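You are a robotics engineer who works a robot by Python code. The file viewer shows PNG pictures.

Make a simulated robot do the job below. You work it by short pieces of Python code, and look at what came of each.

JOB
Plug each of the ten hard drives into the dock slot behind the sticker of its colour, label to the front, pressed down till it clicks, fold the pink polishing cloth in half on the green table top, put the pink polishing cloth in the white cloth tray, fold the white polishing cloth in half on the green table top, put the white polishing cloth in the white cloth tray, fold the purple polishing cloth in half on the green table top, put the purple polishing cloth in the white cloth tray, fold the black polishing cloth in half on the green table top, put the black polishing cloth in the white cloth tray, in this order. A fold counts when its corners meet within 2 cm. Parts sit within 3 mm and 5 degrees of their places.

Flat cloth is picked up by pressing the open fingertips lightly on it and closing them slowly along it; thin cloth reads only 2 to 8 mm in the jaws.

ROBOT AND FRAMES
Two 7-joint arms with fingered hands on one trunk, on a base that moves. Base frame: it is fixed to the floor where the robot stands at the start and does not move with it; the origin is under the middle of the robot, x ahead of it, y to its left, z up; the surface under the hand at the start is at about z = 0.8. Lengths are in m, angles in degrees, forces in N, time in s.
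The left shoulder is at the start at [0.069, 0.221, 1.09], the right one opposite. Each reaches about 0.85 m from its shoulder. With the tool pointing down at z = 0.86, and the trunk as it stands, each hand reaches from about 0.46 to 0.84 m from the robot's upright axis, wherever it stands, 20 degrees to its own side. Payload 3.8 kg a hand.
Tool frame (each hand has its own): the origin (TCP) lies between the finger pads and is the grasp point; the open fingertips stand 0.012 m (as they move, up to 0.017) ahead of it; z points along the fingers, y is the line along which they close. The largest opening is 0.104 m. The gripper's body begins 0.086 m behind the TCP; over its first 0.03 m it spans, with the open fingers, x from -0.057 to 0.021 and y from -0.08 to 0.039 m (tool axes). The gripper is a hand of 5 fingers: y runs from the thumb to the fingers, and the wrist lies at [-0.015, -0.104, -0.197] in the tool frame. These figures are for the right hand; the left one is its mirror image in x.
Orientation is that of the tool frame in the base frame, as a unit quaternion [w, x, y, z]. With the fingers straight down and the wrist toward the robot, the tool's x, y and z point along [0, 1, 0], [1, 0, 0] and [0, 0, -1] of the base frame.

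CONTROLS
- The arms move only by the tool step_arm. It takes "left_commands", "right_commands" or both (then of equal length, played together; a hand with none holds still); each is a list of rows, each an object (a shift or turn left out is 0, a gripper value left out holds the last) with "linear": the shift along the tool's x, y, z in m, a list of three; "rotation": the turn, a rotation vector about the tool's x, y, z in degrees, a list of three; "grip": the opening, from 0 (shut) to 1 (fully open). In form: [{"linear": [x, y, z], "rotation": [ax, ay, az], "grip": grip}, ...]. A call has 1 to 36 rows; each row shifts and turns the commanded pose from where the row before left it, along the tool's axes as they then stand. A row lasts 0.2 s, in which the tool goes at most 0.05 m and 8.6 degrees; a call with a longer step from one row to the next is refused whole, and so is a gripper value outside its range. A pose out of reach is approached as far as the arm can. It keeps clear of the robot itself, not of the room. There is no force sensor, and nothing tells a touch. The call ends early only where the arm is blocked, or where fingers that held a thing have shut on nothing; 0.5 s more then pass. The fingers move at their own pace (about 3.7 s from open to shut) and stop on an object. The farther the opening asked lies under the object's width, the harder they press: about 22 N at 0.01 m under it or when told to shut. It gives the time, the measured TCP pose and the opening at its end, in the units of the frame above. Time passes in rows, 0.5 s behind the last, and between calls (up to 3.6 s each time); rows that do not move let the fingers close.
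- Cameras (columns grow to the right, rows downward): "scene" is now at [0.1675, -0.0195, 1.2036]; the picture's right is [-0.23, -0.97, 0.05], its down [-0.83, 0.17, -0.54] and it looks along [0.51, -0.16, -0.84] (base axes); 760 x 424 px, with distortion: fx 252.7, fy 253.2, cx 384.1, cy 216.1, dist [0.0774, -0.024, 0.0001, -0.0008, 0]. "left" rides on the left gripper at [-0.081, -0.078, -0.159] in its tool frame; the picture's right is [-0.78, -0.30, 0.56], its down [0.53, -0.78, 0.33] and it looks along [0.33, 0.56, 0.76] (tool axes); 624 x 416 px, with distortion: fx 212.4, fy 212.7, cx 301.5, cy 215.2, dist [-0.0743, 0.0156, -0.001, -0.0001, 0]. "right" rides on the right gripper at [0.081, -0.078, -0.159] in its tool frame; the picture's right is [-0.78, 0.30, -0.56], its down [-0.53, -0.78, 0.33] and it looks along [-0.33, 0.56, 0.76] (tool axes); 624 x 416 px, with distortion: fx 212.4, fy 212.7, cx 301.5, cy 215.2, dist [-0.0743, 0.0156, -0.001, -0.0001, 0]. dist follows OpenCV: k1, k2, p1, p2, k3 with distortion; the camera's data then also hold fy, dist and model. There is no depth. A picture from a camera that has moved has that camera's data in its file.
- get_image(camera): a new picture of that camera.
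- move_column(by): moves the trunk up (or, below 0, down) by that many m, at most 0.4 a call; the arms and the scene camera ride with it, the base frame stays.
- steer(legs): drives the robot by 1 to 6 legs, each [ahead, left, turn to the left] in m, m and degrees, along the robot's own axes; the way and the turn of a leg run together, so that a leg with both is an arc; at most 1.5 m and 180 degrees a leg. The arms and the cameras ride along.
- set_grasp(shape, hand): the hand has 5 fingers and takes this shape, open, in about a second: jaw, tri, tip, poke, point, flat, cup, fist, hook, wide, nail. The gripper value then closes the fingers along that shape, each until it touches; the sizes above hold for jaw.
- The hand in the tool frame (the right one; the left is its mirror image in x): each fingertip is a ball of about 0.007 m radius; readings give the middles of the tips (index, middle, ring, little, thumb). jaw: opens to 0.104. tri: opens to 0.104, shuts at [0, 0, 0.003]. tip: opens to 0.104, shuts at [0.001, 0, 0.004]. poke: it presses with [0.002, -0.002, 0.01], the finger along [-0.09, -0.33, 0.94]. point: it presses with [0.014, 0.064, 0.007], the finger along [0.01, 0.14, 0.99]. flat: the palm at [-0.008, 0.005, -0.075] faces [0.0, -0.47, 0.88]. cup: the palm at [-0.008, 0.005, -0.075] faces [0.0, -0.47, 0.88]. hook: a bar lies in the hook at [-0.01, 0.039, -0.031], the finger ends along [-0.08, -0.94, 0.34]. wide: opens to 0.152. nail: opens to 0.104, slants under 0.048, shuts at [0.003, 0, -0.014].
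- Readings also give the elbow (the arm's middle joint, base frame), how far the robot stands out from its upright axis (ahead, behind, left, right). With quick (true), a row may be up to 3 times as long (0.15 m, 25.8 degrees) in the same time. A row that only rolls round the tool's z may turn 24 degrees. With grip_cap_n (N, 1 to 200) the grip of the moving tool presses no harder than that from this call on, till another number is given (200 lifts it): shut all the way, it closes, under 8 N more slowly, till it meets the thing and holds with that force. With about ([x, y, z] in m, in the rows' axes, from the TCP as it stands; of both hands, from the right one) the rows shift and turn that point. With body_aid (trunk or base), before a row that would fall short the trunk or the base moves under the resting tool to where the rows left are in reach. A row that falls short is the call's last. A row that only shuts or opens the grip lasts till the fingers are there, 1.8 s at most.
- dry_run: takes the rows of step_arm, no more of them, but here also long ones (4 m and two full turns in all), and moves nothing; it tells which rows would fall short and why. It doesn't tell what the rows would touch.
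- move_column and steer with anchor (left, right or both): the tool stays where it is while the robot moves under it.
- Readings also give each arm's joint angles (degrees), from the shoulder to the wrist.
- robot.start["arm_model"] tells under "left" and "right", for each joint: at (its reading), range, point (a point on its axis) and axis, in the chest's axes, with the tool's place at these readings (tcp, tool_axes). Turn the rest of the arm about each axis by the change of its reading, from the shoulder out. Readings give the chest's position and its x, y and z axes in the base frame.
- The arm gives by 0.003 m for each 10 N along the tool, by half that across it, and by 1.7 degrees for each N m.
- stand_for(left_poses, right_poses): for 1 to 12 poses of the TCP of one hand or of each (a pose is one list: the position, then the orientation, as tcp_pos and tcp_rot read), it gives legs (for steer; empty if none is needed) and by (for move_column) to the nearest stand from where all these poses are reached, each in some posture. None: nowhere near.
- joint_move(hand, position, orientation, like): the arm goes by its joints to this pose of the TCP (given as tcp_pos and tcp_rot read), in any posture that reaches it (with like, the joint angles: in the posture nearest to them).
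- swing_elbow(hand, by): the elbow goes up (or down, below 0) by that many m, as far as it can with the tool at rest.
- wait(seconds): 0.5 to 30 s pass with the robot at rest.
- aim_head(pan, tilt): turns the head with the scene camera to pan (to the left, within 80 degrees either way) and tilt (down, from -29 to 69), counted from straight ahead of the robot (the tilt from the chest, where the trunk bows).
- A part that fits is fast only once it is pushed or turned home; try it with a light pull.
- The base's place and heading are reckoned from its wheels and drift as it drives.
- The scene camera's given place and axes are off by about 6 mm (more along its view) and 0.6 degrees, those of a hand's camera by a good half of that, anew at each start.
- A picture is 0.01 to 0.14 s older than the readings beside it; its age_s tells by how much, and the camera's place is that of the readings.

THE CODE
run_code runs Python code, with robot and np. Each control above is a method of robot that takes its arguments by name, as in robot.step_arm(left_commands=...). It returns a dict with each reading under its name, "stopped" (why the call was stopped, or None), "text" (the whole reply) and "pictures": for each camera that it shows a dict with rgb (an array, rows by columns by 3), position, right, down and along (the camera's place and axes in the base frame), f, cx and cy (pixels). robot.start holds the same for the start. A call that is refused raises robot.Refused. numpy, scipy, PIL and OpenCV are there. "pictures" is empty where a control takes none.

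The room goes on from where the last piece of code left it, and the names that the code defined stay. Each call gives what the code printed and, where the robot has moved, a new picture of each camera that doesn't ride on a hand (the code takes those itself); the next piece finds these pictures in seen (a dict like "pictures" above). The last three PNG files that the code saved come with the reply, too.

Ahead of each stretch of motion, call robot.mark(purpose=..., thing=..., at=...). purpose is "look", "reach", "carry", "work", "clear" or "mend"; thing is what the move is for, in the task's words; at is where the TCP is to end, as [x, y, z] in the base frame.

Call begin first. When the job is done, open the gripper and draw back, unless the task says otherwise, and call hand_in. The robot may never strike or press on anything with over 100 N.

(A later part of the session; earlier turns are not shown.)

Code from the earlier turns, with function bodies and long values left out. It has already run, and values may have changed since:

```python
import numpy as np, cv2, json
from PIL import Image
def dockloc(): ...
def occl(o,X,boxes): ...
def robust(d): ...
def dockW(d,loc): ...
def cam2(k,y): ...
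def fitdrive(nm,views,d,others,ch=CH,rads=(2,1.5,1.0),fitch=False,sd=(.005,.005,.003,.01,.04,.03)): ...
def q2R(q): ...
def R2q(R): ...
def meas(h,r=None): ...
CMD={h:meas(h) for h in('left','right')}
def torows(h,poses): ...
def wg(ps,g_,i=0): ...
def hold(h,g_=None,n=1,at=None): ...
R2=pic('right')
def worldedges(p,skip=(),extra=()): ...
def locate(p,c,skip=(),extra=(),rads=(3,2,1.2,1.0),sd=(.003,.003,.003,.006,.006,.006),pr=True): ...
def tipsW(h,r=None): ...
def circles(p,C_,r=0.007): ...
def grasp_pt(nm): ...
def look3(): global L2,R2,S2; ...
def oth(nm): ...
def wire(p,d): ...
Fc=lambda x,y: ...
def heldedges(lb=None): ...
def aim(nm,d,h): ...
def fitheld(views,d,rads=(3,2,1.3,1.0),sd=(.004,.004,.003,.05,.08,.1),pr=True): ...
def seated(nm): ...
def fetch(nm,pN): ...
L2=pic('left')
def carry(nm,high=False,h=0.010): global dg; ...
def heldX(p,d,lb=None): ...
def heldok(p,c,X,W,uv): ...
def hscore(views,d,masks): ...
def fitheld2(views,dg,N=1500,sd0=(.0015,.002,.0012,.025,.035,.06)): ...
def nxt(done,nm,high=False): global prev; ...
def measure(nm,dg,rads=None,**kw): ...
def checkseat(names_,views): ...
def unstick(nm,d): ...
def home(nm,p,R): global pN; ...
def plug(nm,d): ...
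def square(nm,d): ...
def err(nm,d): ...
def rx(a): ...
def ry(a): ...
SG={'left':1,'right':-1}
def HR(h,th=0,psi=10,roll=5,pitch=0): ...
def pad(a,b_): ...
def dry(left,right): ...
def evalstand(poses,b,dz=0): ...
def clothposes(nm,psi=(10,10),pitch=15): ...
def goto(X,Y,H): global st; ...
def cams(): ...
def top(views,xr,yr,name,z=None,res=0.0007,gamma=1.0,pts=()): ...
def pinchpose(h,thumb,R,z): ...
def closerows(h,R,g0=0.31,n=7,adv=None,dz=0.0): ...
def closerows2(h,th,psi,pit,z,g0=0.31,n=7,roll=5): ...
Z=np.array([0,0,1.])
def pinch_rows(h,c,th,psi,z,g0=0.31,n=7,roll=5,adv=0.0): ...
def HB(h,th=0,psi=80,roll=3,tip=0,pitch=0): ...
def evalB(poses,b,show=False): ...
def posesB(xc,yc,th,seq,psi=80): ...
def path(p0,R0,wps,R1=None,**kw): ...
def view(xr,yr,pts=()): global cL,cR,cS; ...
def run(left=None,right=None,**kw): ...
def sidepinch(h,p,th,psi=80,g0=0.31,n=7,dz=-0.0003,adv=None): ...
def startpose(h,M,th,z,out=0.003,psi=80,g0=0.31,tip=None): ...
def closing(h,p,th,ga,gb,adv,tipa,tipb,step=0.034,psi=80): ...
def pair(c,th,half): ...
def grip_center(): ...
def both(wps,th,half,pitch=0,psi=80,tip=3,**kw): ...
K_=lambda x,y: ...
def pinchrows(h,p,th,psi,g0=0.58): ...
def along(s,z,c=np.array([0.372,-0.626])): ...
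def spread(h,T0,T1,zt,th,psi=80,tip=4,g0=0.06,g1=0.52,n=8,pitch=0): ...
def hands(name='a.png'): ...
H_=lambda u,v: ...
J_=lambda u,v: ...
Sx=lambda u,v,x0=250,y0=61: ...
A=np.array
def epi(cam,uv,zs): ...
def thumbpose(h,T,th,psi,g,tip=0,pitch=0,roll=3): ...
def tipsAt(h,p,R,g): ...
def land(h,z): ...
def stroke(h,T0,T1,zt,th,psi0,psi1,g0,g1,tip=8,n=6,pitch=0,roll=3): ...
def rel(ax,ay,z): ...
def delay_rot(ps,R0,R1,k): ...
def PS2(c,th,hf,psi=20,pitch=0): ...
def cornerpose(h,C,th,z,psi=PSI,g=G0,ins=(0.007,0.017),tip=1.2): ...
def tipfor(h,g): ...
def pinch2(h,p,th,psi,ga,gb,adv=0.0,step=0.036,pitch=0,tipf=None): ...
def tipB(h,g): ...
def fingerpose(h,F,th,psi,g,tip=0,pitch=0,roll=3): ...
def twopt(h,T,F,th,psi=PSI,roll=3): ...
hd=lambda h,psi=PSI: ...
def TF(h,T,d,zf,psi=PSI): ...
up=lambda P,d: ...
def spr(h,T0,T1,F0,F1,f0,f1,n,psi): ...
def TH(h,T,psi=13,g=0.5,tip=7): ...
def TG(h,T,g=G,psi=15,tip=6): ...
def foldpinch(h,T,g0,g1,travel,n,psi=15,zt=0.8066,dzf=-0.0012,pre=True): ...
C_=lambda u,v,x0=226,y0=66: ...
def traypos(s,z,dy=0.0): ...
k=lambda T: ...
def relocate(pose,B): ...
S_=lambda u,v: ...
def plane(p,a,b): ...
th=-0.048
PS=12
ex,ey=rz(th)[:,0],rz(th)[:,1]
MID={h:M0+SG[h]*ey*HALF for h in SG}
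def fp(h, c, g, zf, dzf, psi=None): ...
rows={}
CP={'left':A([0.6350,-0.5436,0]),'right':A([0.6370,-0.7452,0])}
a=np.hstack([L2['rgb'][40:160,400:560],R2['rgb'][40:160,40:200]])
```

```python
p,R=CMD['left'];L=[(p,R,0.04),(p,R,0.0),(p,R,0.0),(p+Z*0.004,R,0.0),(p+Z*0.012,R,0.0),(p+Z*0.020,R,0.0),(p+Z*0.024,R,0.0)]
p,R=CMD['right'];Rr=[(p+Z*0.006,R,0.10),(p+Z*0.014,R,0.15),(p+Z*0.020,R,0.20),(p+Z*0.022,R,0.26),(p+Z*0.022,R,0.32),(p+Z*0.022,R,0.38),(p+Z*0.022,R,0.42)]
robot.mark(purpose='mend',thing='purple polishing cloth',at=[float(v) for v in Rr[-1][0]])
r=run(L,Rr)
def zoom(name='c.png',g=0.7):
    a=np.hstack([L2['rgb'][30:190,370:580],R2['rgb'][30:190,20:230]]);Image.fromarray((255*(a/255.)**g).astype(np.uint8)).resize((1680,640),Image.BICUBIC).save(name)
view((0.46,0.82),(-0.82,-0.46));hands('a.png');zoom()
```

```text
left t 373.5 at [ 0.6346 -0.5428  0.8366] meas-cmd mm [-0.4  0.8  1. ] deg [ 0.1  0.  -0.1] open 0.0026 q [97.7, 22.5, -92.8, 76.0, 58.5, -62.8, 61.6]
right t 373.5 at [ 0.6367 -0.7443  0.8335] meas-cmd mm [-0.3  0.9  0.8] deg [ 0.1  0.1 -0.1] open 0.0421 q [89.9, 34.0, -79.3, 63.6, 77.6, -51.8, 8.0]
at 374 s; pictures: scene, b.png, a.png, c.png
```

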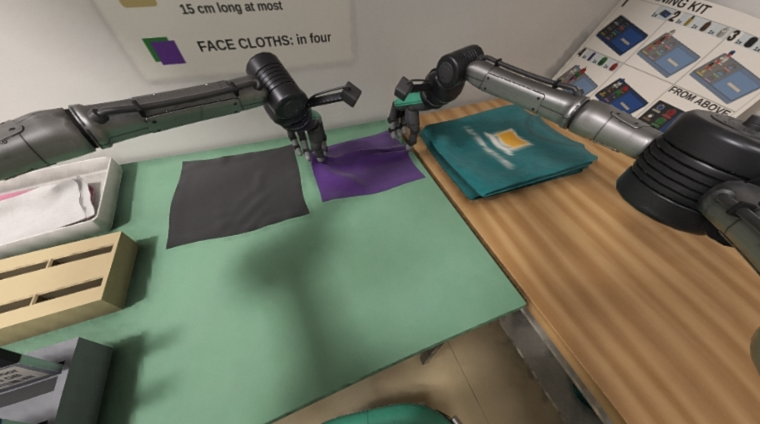

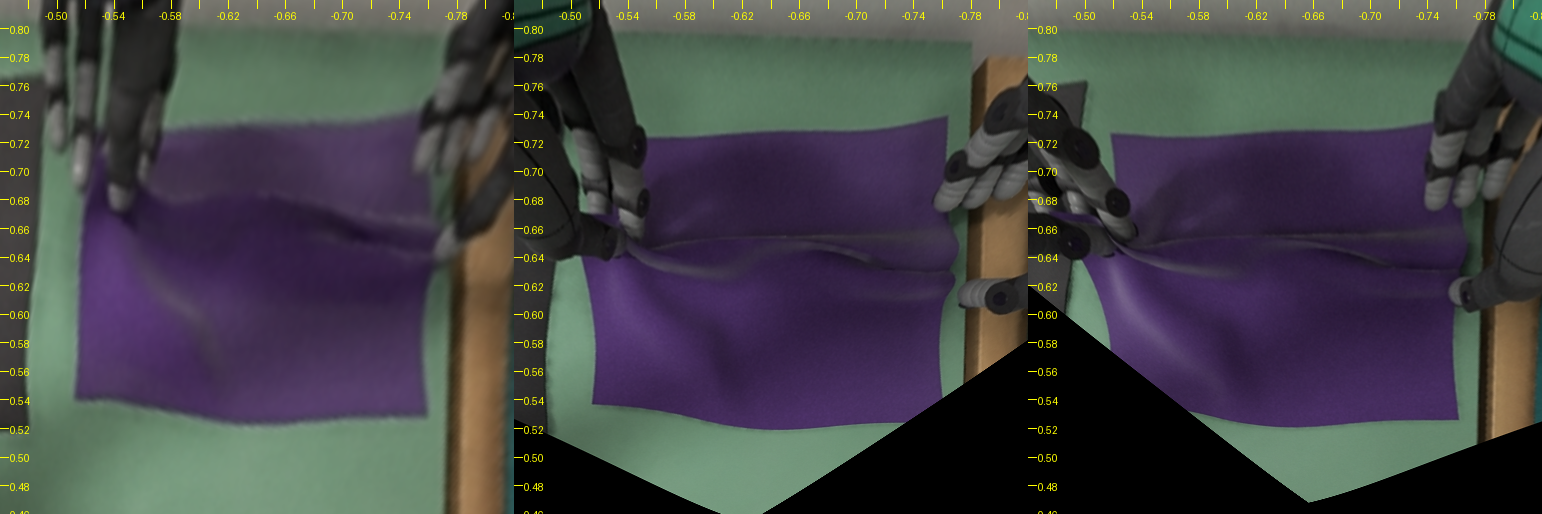

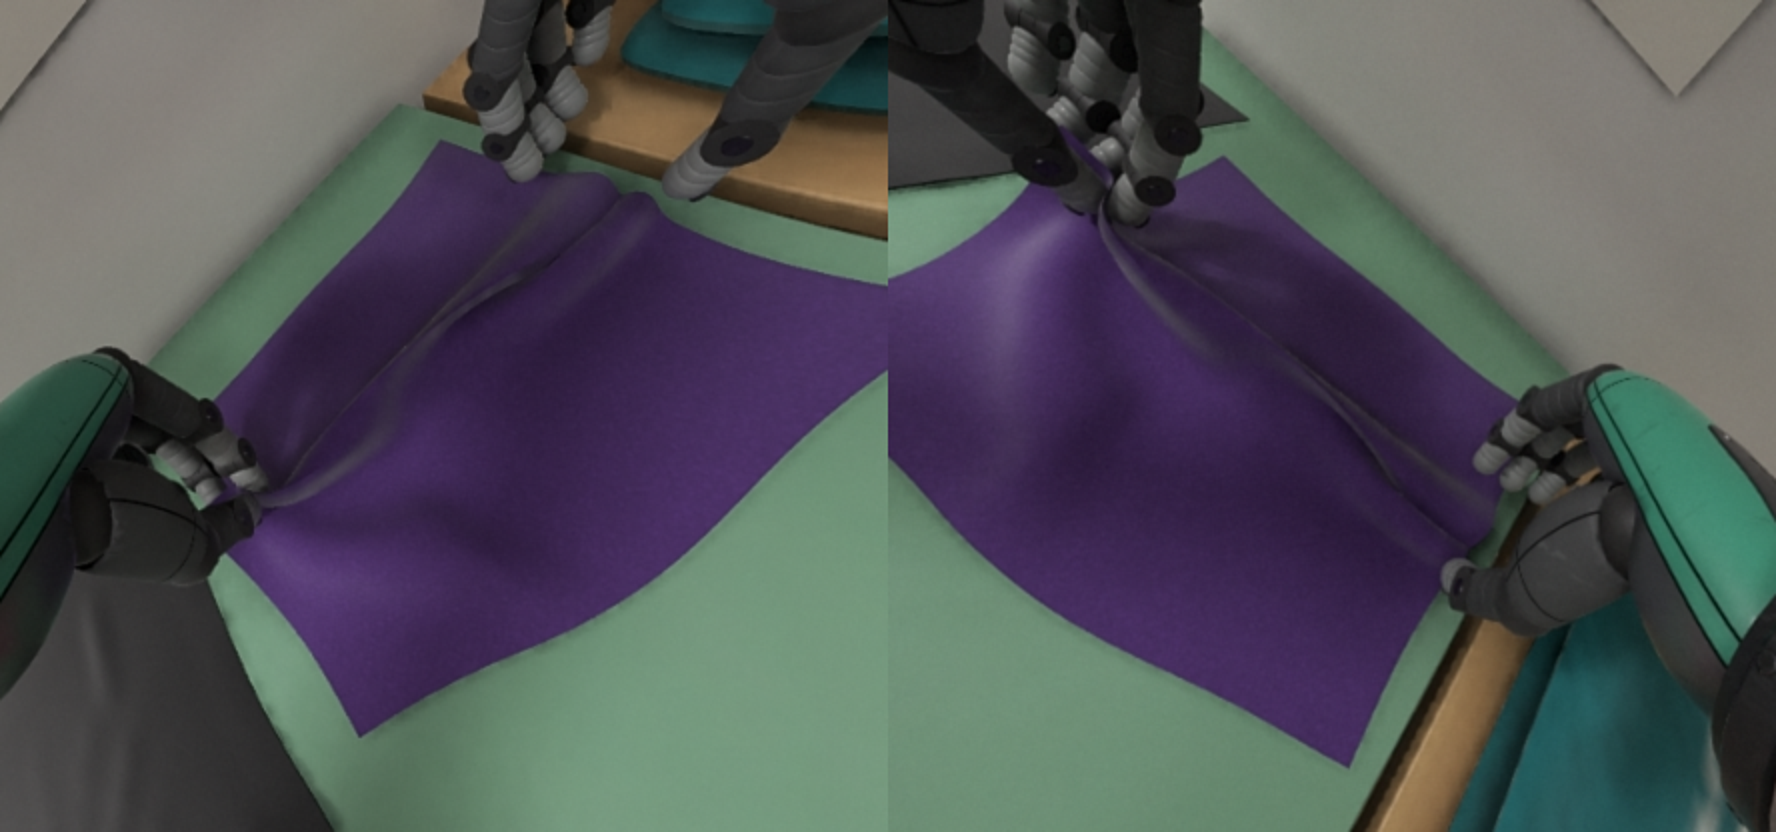

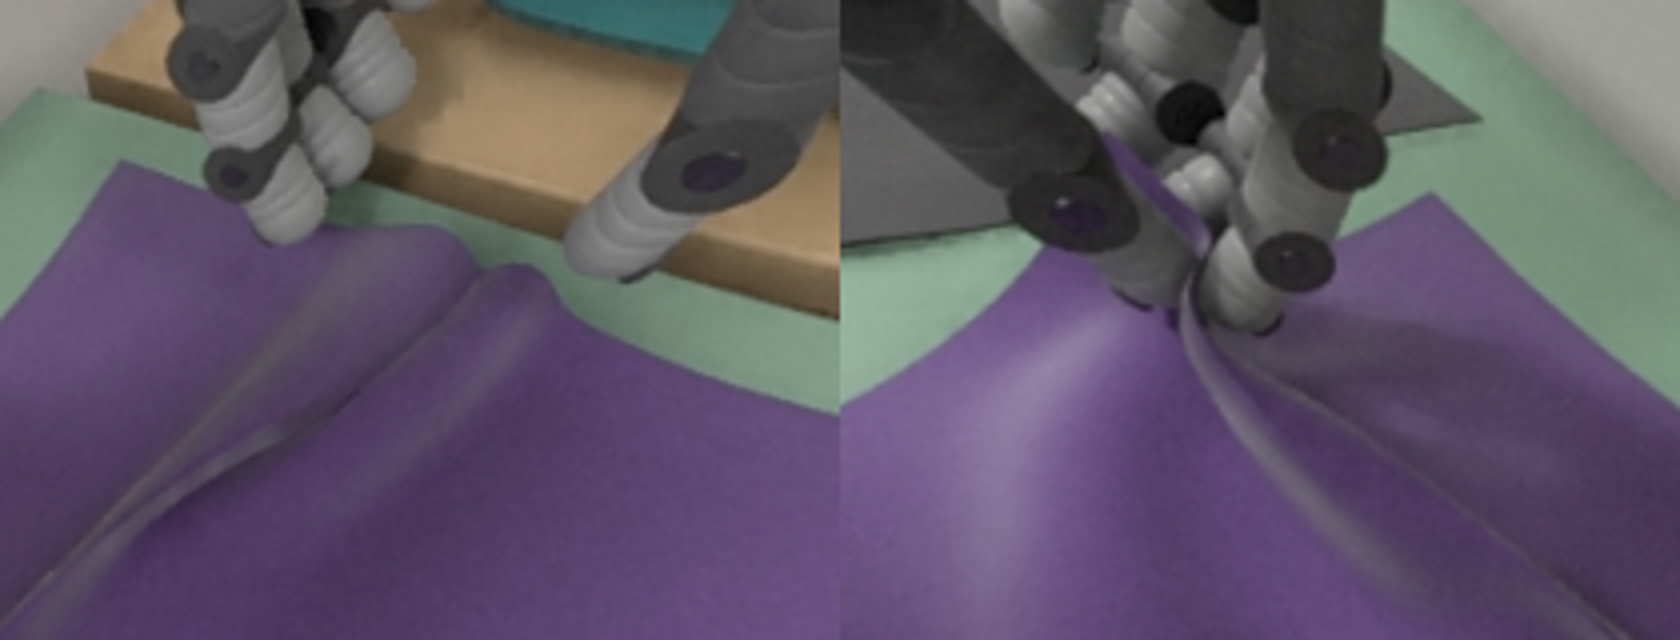

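```python
h='right';yR=-0.7415
def fpx(x,g,zf,dzf): return fp(h,A([x,yR,0]),g,zf,dzf)
sep=lambda g:g*0.104+0.0155
rows=[(fpx(0.633,0.5,0.826,0.003)[0],fpx(0.633,0.58,0.826,0.003)[1],0.50),fpx(0.632,0.58,0.820,0.003),fpx(0.632,0.58,0.811,0.003),fpx(0.632,0.58,0.8066,0.0032)]
rows+=[fpx(0.632+0.013*f,0.58,0.8066,0.0032) for f in (0.33,0.67,1)]
rows+=[fpx(0.645,0.58,0.8050,0.0),fpx(0.645,0.58,0.8030,-0.0030)]
rows+=[fpx(0.607+sep(g)/2,g,0.8030,-0.0030) for g in np.linspace(0.545,0.37,6)]
robot.mark(purpose='mend',thing='purple polishing cloth',at=[float(v) for v in rows[-1][0]])
r=run(right=rows);print(tipsW(h).round(4).tolist())
view((0.46,0.82),(-0.82,-0.46));hands('a.png');zoom()
```

```text
right t 377.1 at [ 0.6344 -0.7409  0.8097] meas-cmd mm [0.4 0.6 1.7] deg [-0.1 -0.3 -0.2] open 0.0413 q [89.1, 32.5, -81.5, 61.6, 77.8, -50.8, 8.1]
[[0.6582, -0.7313, 0.8047], [0.668, -0.7462, 0.8041], [0.6634, -0.7643, 0.8078], [0.6684, -0.7798, 0.8193], [0.6093, -0.7447, 0.8083]]
at 377 s; pictures: scene, b.png, a.png, c.png
```

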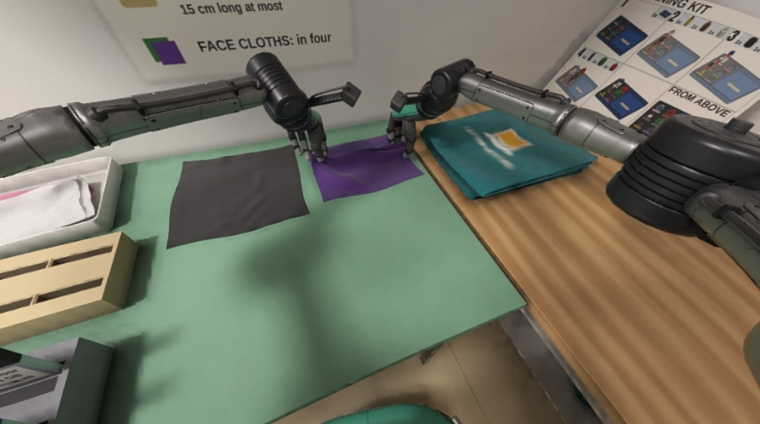

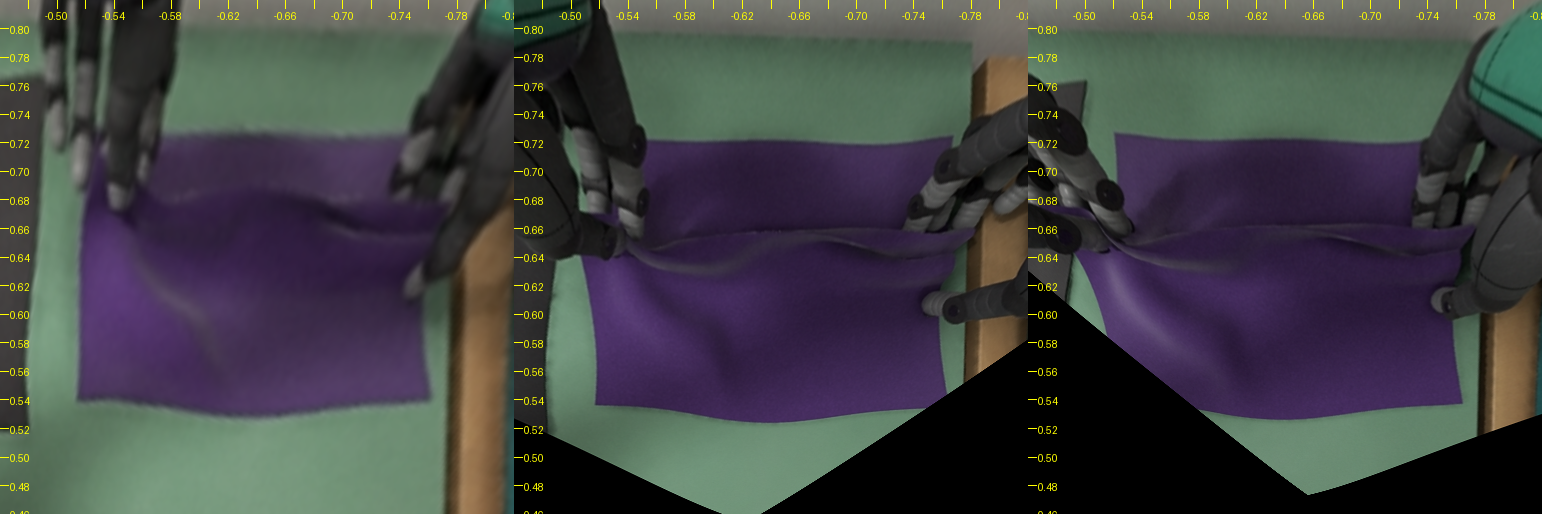

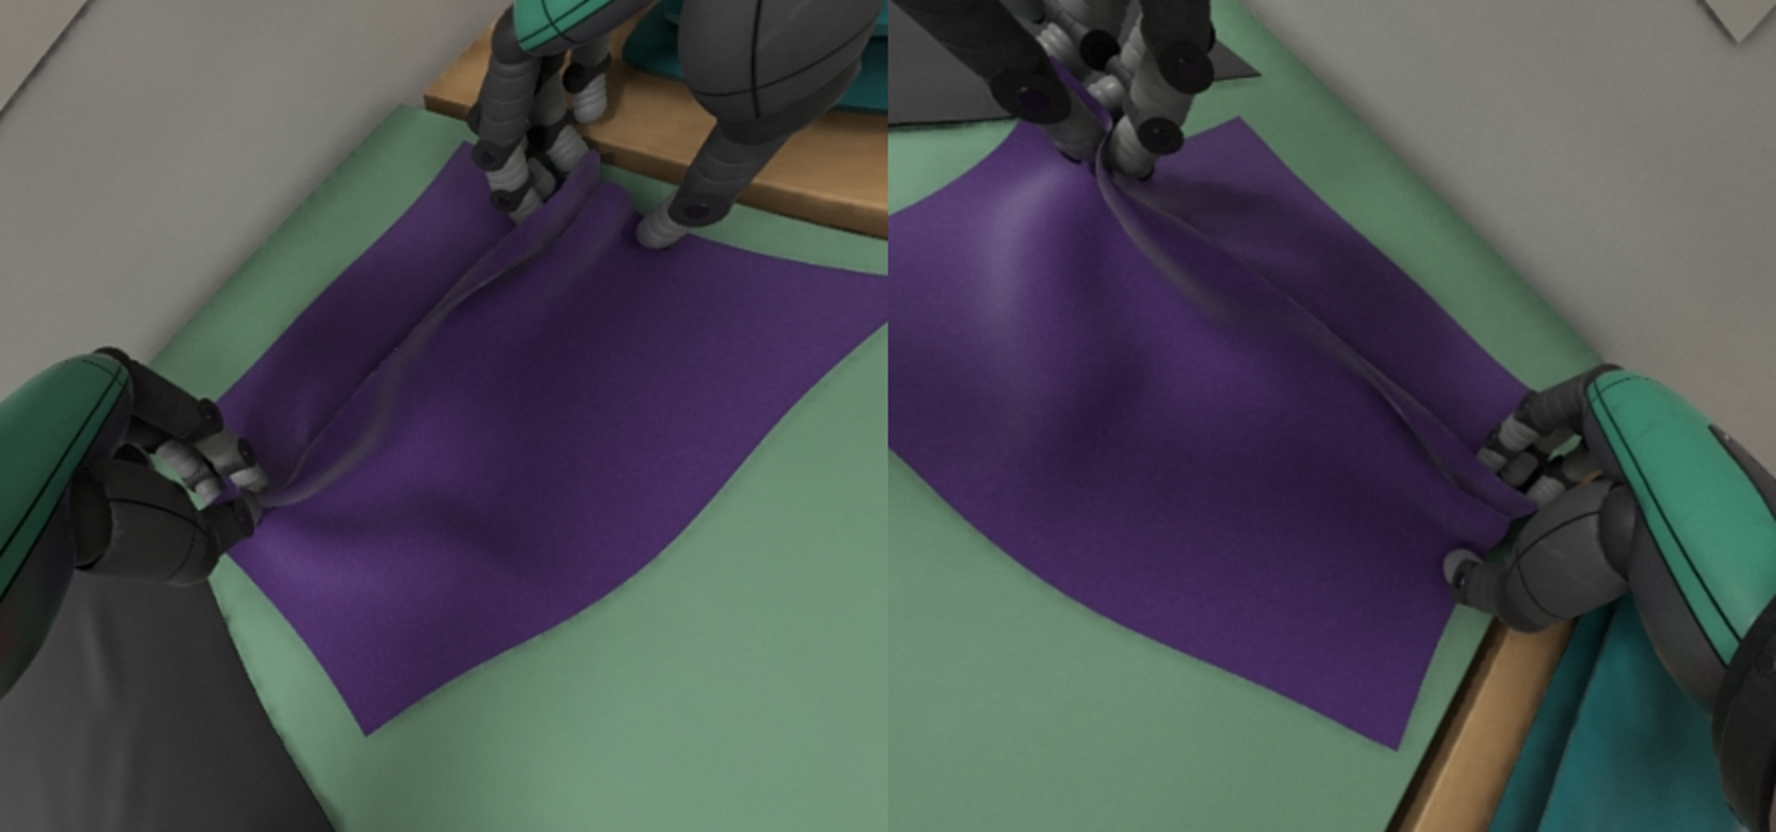

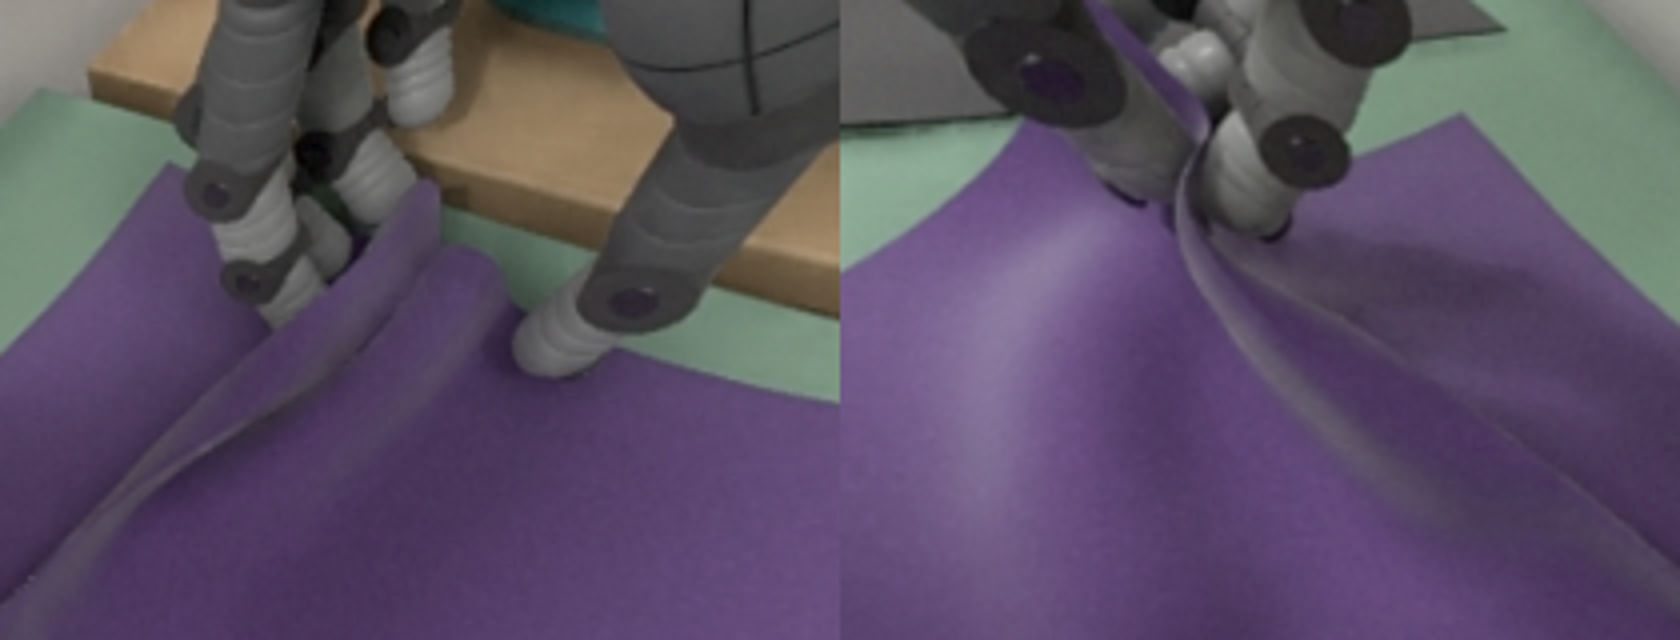

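```python
gs=np.linspace(0.33,0.10,7);xs=np.linspace(0.6335,0.629,7)
p,R,_=fpx(0.634,0.37,0.8058,-0.0012)
rows=[(p,R,0.37)]+[(A([x,yR,p[2]]),R,g) for x,g in zip(xs,gs)]
robot.mark(purpose='mend',thing='purple polishing cloth',at=[float(v) for v in rows[-1][0]])
r=run(right=rows);print(tipsW(h).round(4).tolist())
view((0.46,0.82),(-0.82,-0.46));zoom()
```

```text
right t 381.1 at [ 0.6291 -0.7408  0.8114] meas-cmd mm [0.1 0.7 1.5] deg [ 0.2 -0.1 -0.1] open 0.0116 q [88.4, 35.2, -81.2, 65.9, 76.5, -49.1, 10.0]
[[0.6383, -0.7334, 0.8084], [0.6426, -0.7504, 0.8077], [0.6406, -0.7663, 0.8106], [0.647, -0.7811, 0.8209], [0.6235, -0.7408, 0.8103]]
at 381 s; pictures: scene, a.png, b.png, c.png
```

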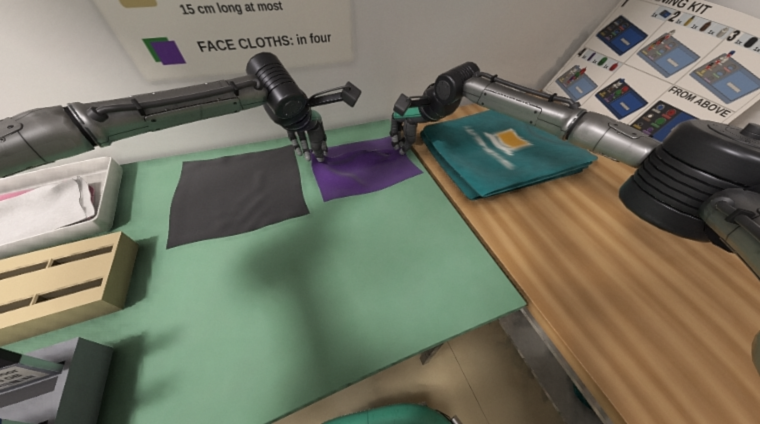

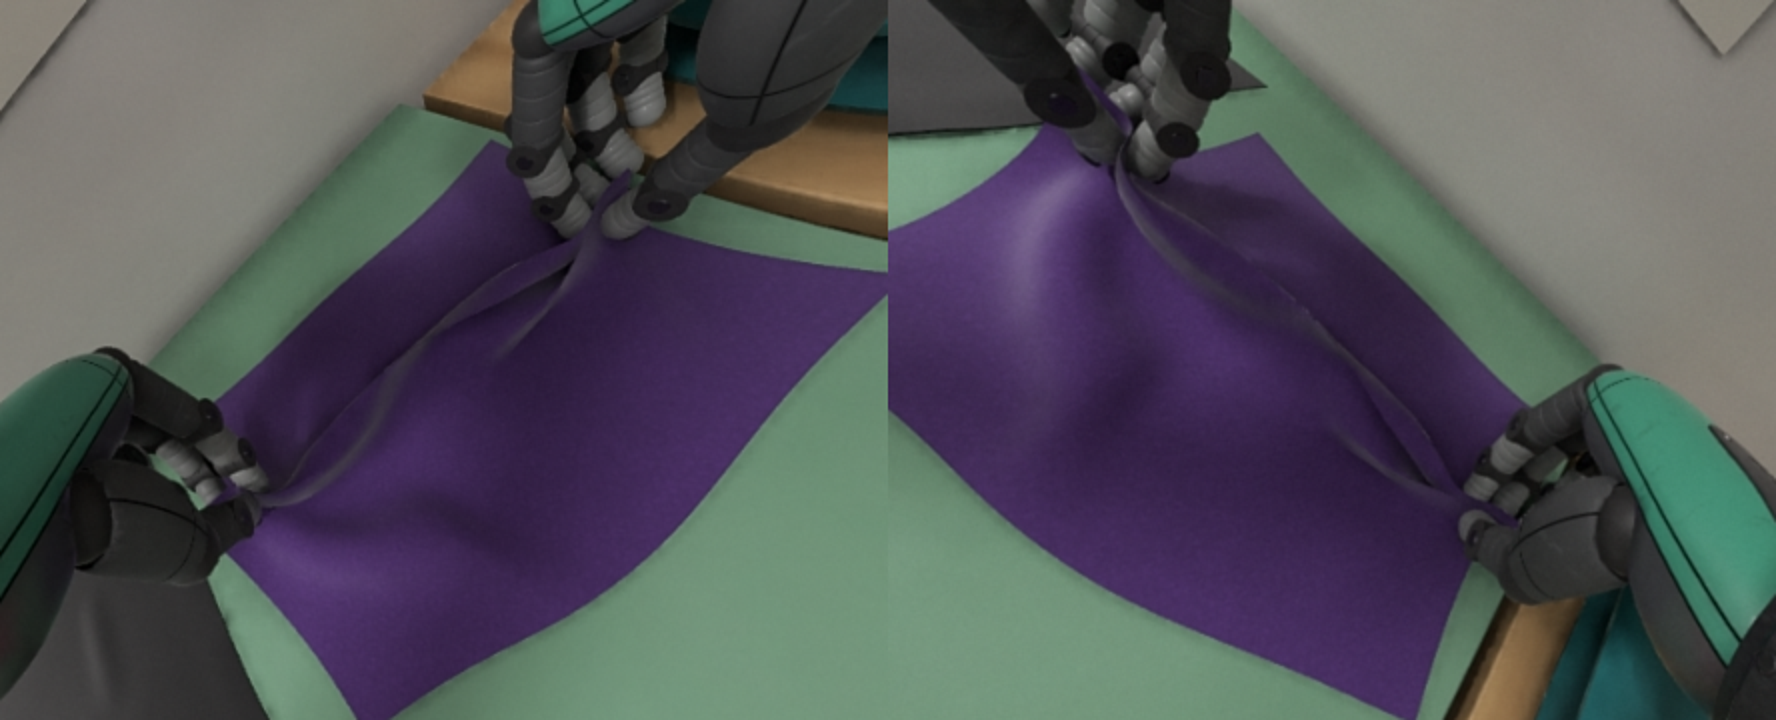

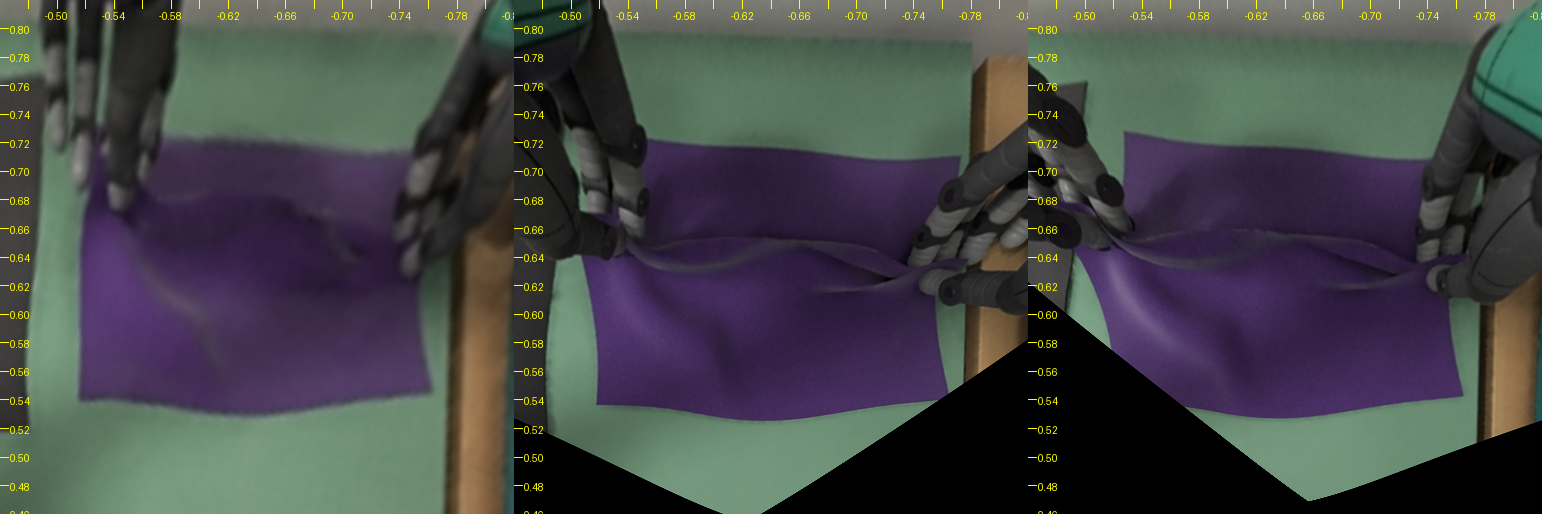

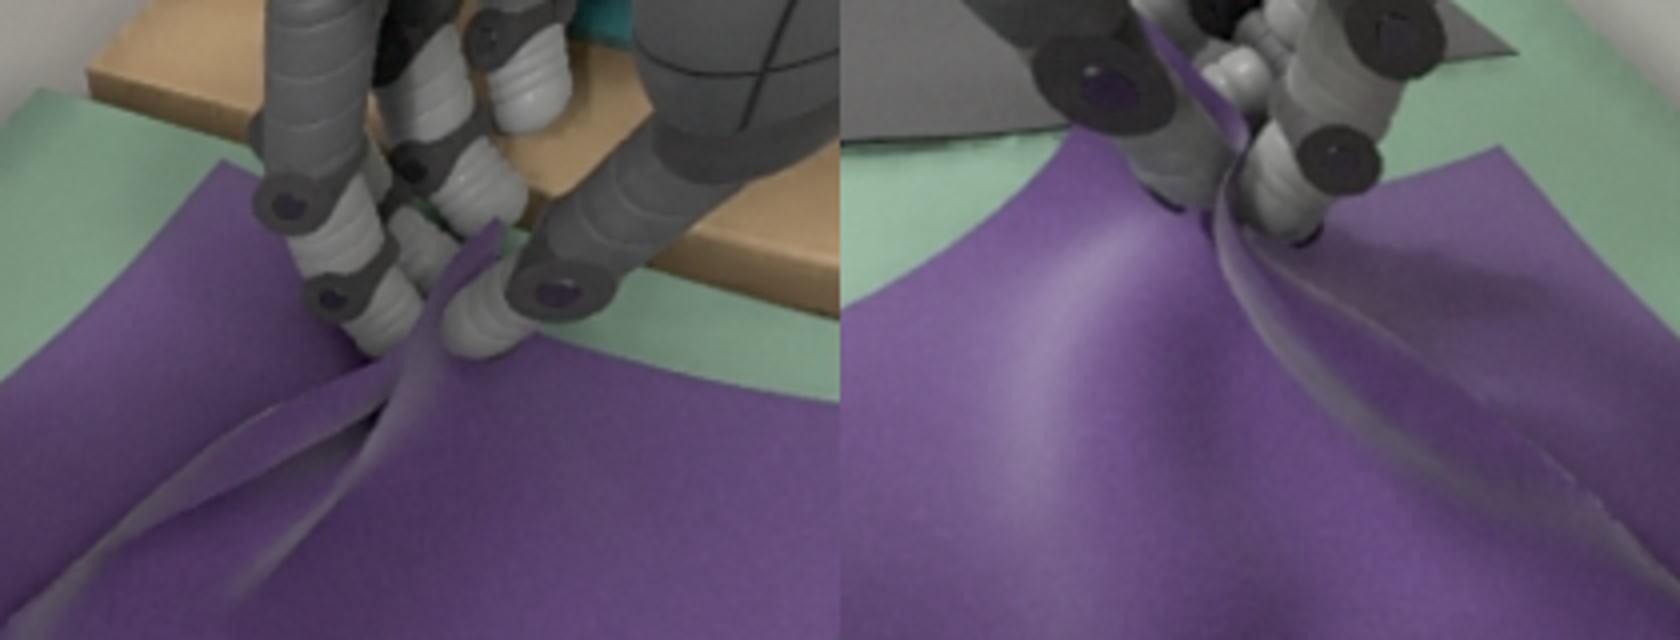

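```python
p,R=CMD['right'];Rr=[(p,R,0.06),(p,R,0.02),(p,R,0.0),(p,R,0.0),(p,R,0.0)]
robot.mark(purpose='reach',thing='purple polishing cloth',at=[float(v) for v in p])
r=run(right=Rr)
robot.mark(purpose='work',thing='purple polishing cloth',at=[0.62,-0.74,0.87])
rows={}
for h in SG:
    p,R=CMD[h];rows[h]=path(p,R,[A([p[0]-0.006,p[1],0.868])],HB(h,th,PS,tip=0),n=4)
r=run(rows['left'],rows['right'])
view((0.46,0.82),(-0.82,-0.46));hands();zoom()
```

```text
right t 382.6 at [ 0.6293 -0.7409  0.8118] meas-cmd mm [0.3 0.6 1.9] deg [ 0.2 -0.1 -0.1] open 0.0046 q [88.4, 35.2, -81.2, 65.9, 76.5, -49.1, 10.0]
left t 383.9 at [ 0.6286 -0.5426  0.8694] meas-cmd mm [-0.4  1.   1.4] deg [-0.2  0.3 -0.1] open 0.0026 q [100.8, 24.4, -92.1, 80.5, 58.8, -65.0, 63.2]
right t 383.9 at [ 0.6228 -0.7409  0.8686] meas-cmd mm [-0.2  0.6  0.6] deg [ 0.  -0.2 -0.1] open 0.0043 q [93.8, 37.8, -80.8, 70.5, 78.3, -54.7, 12.1]
at 384 s; pictures: scene, b.png, a.png, c.png
```

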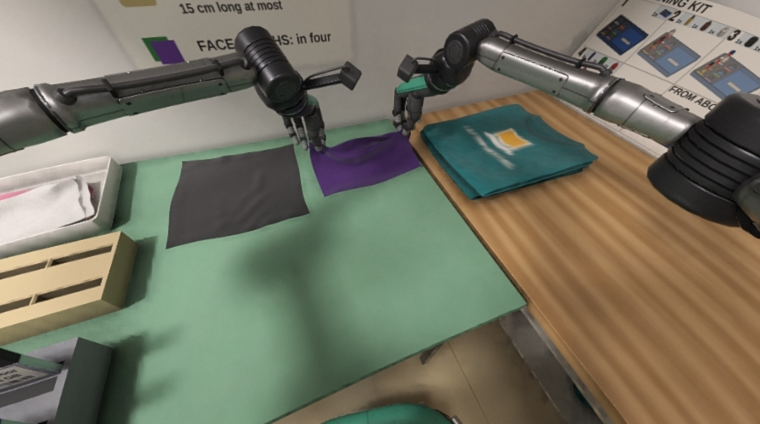

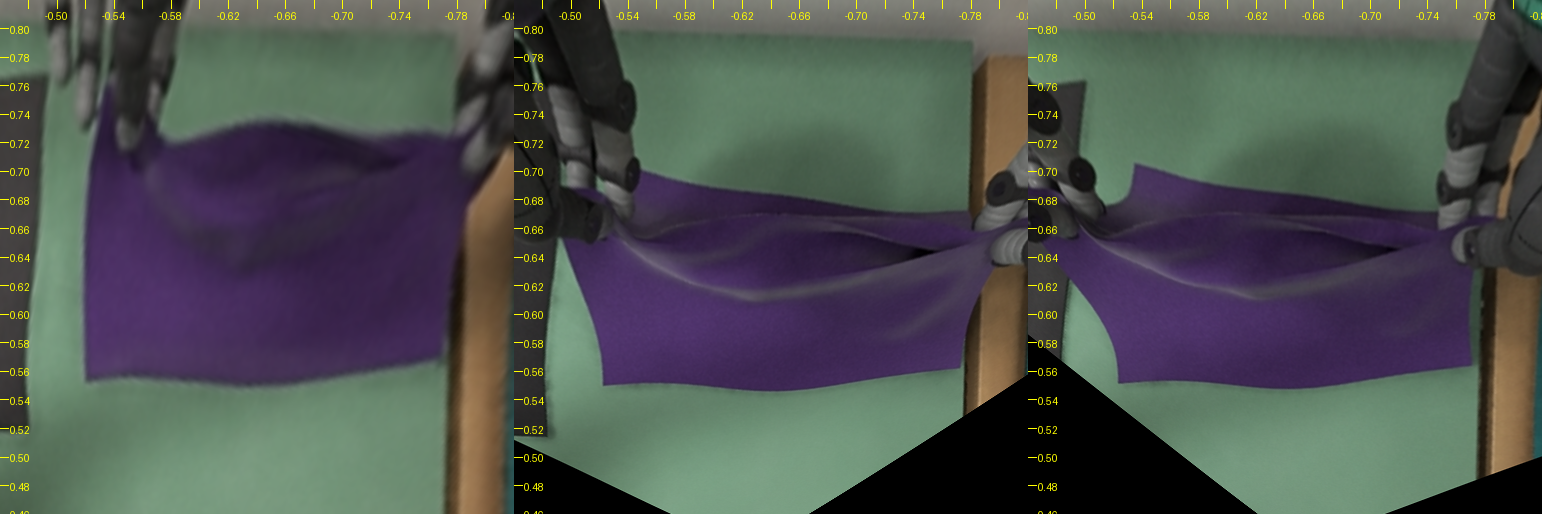

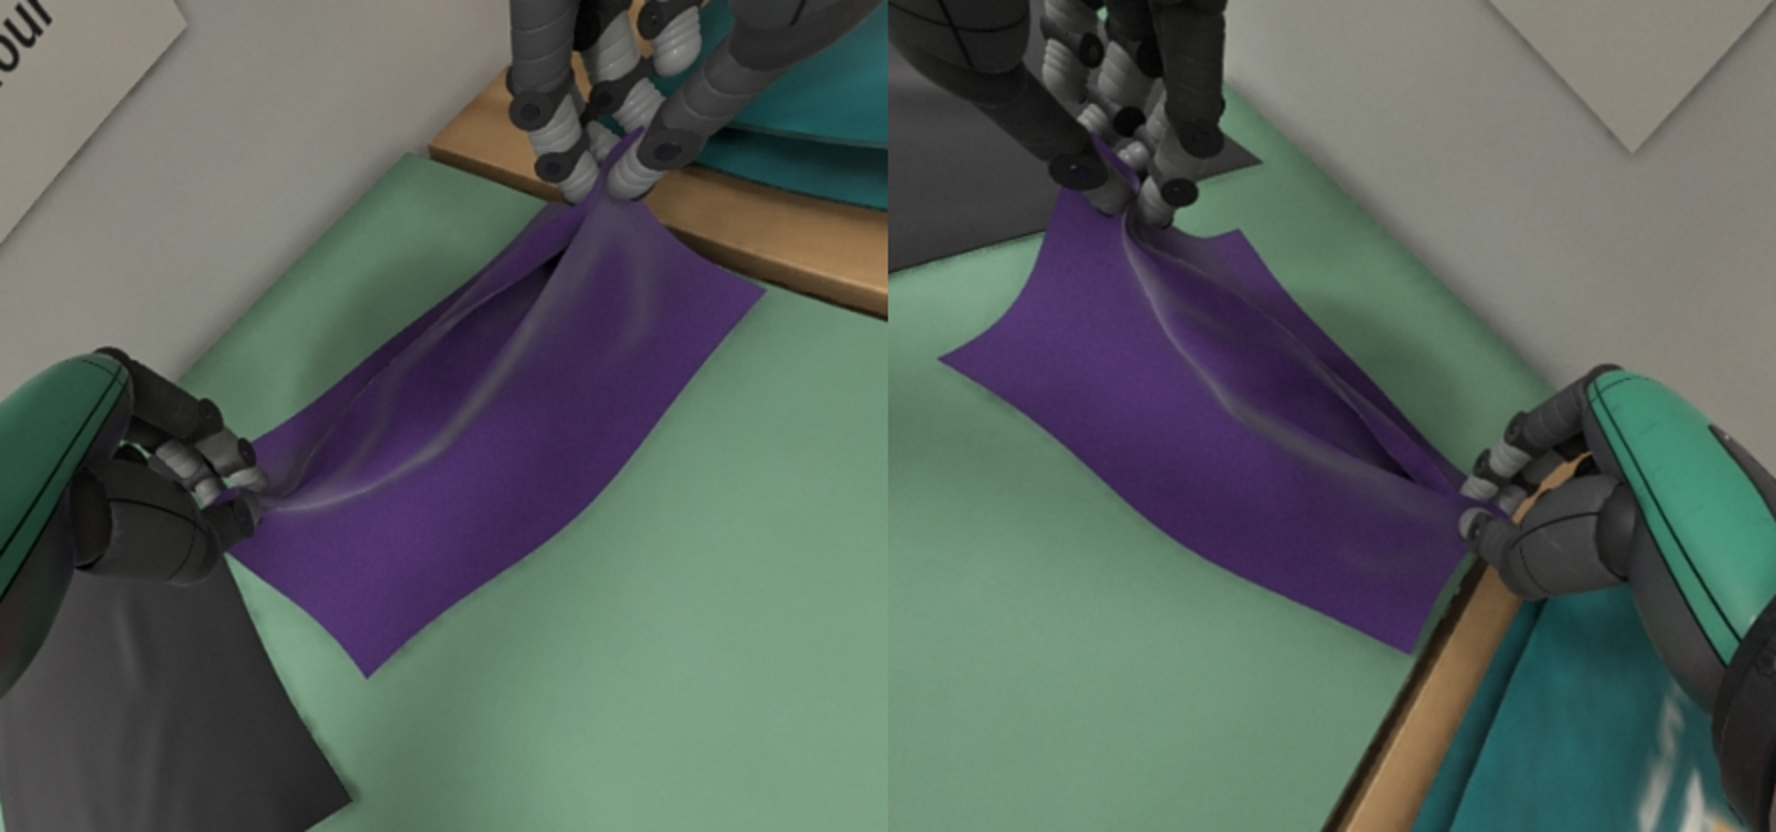

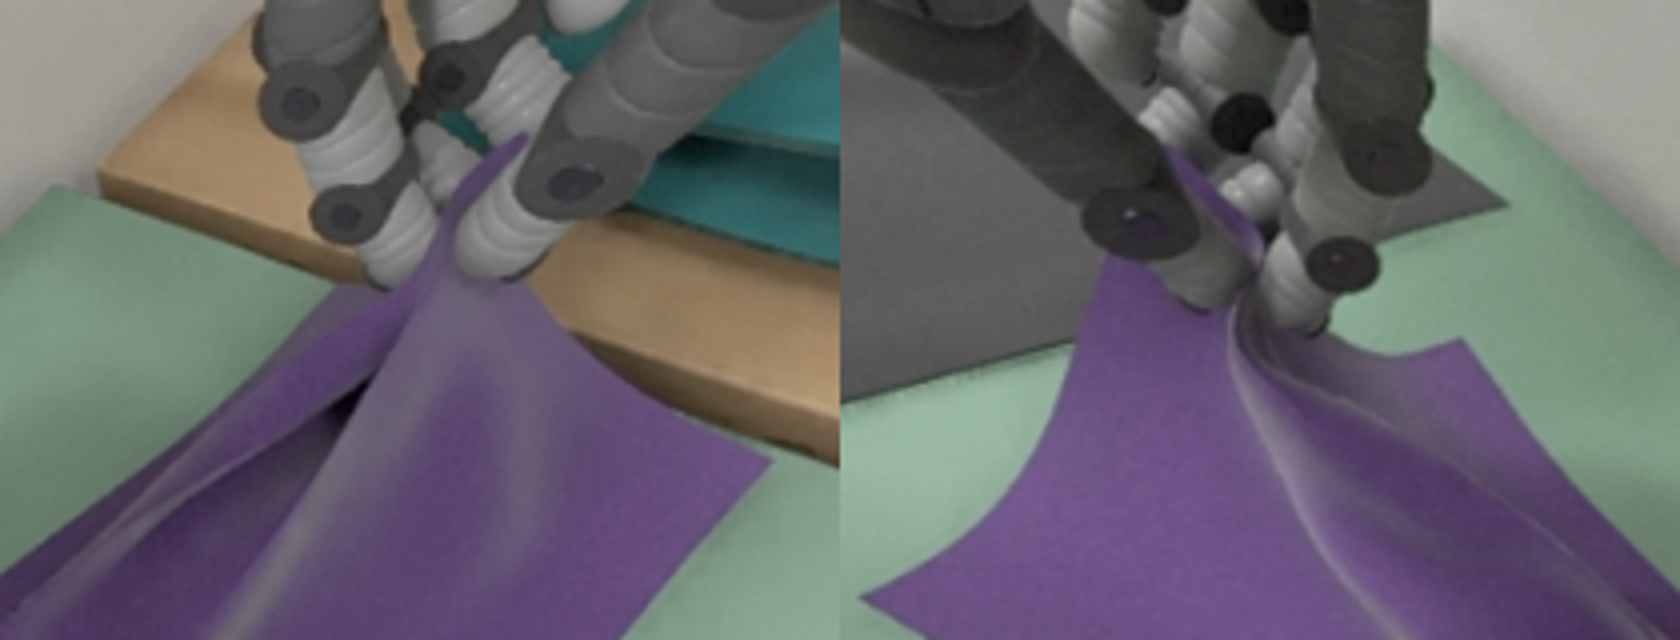

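```python
c0,half=grip_center();print(c0,half)
robot.mark(purpose='work',thing='purple polishing cloth',at=[0.625,-0.738,0.945])
o=both([[0.630,-0.637,0.945]],th,half+0.001,psi=PS,tip=0,v=0.12)
r=run(o['left'],o['right'])
view((0.46,0.82),(-0.82,-0.46));hands()
```

```text
[ 0.626   -0.64255  0.868  ] 0.0989954670679421
left t 385.5 at [ 0.6348 -0.5359  0.9457] meas-cmd mm [0.  1.2 0.7] deg [-0.1  0.4 -0.1] open 0.0026 q [107.0, 24.8, -88.5, 79.1, 65.4, -70.5, 57.8]
right t 385.5 at [ 0.6251 -0.7362  0.9456] meas-cmd mm [-0.1  0.7  0.6] deg [ 0.1 -0.1 -0.2] open 0.0043 q [99.9, 36.3, -77.4, 69.3, 80.3, -63.1, 11.6]
at 386 s; pictures: scene, b.png, c.png, a.png
```

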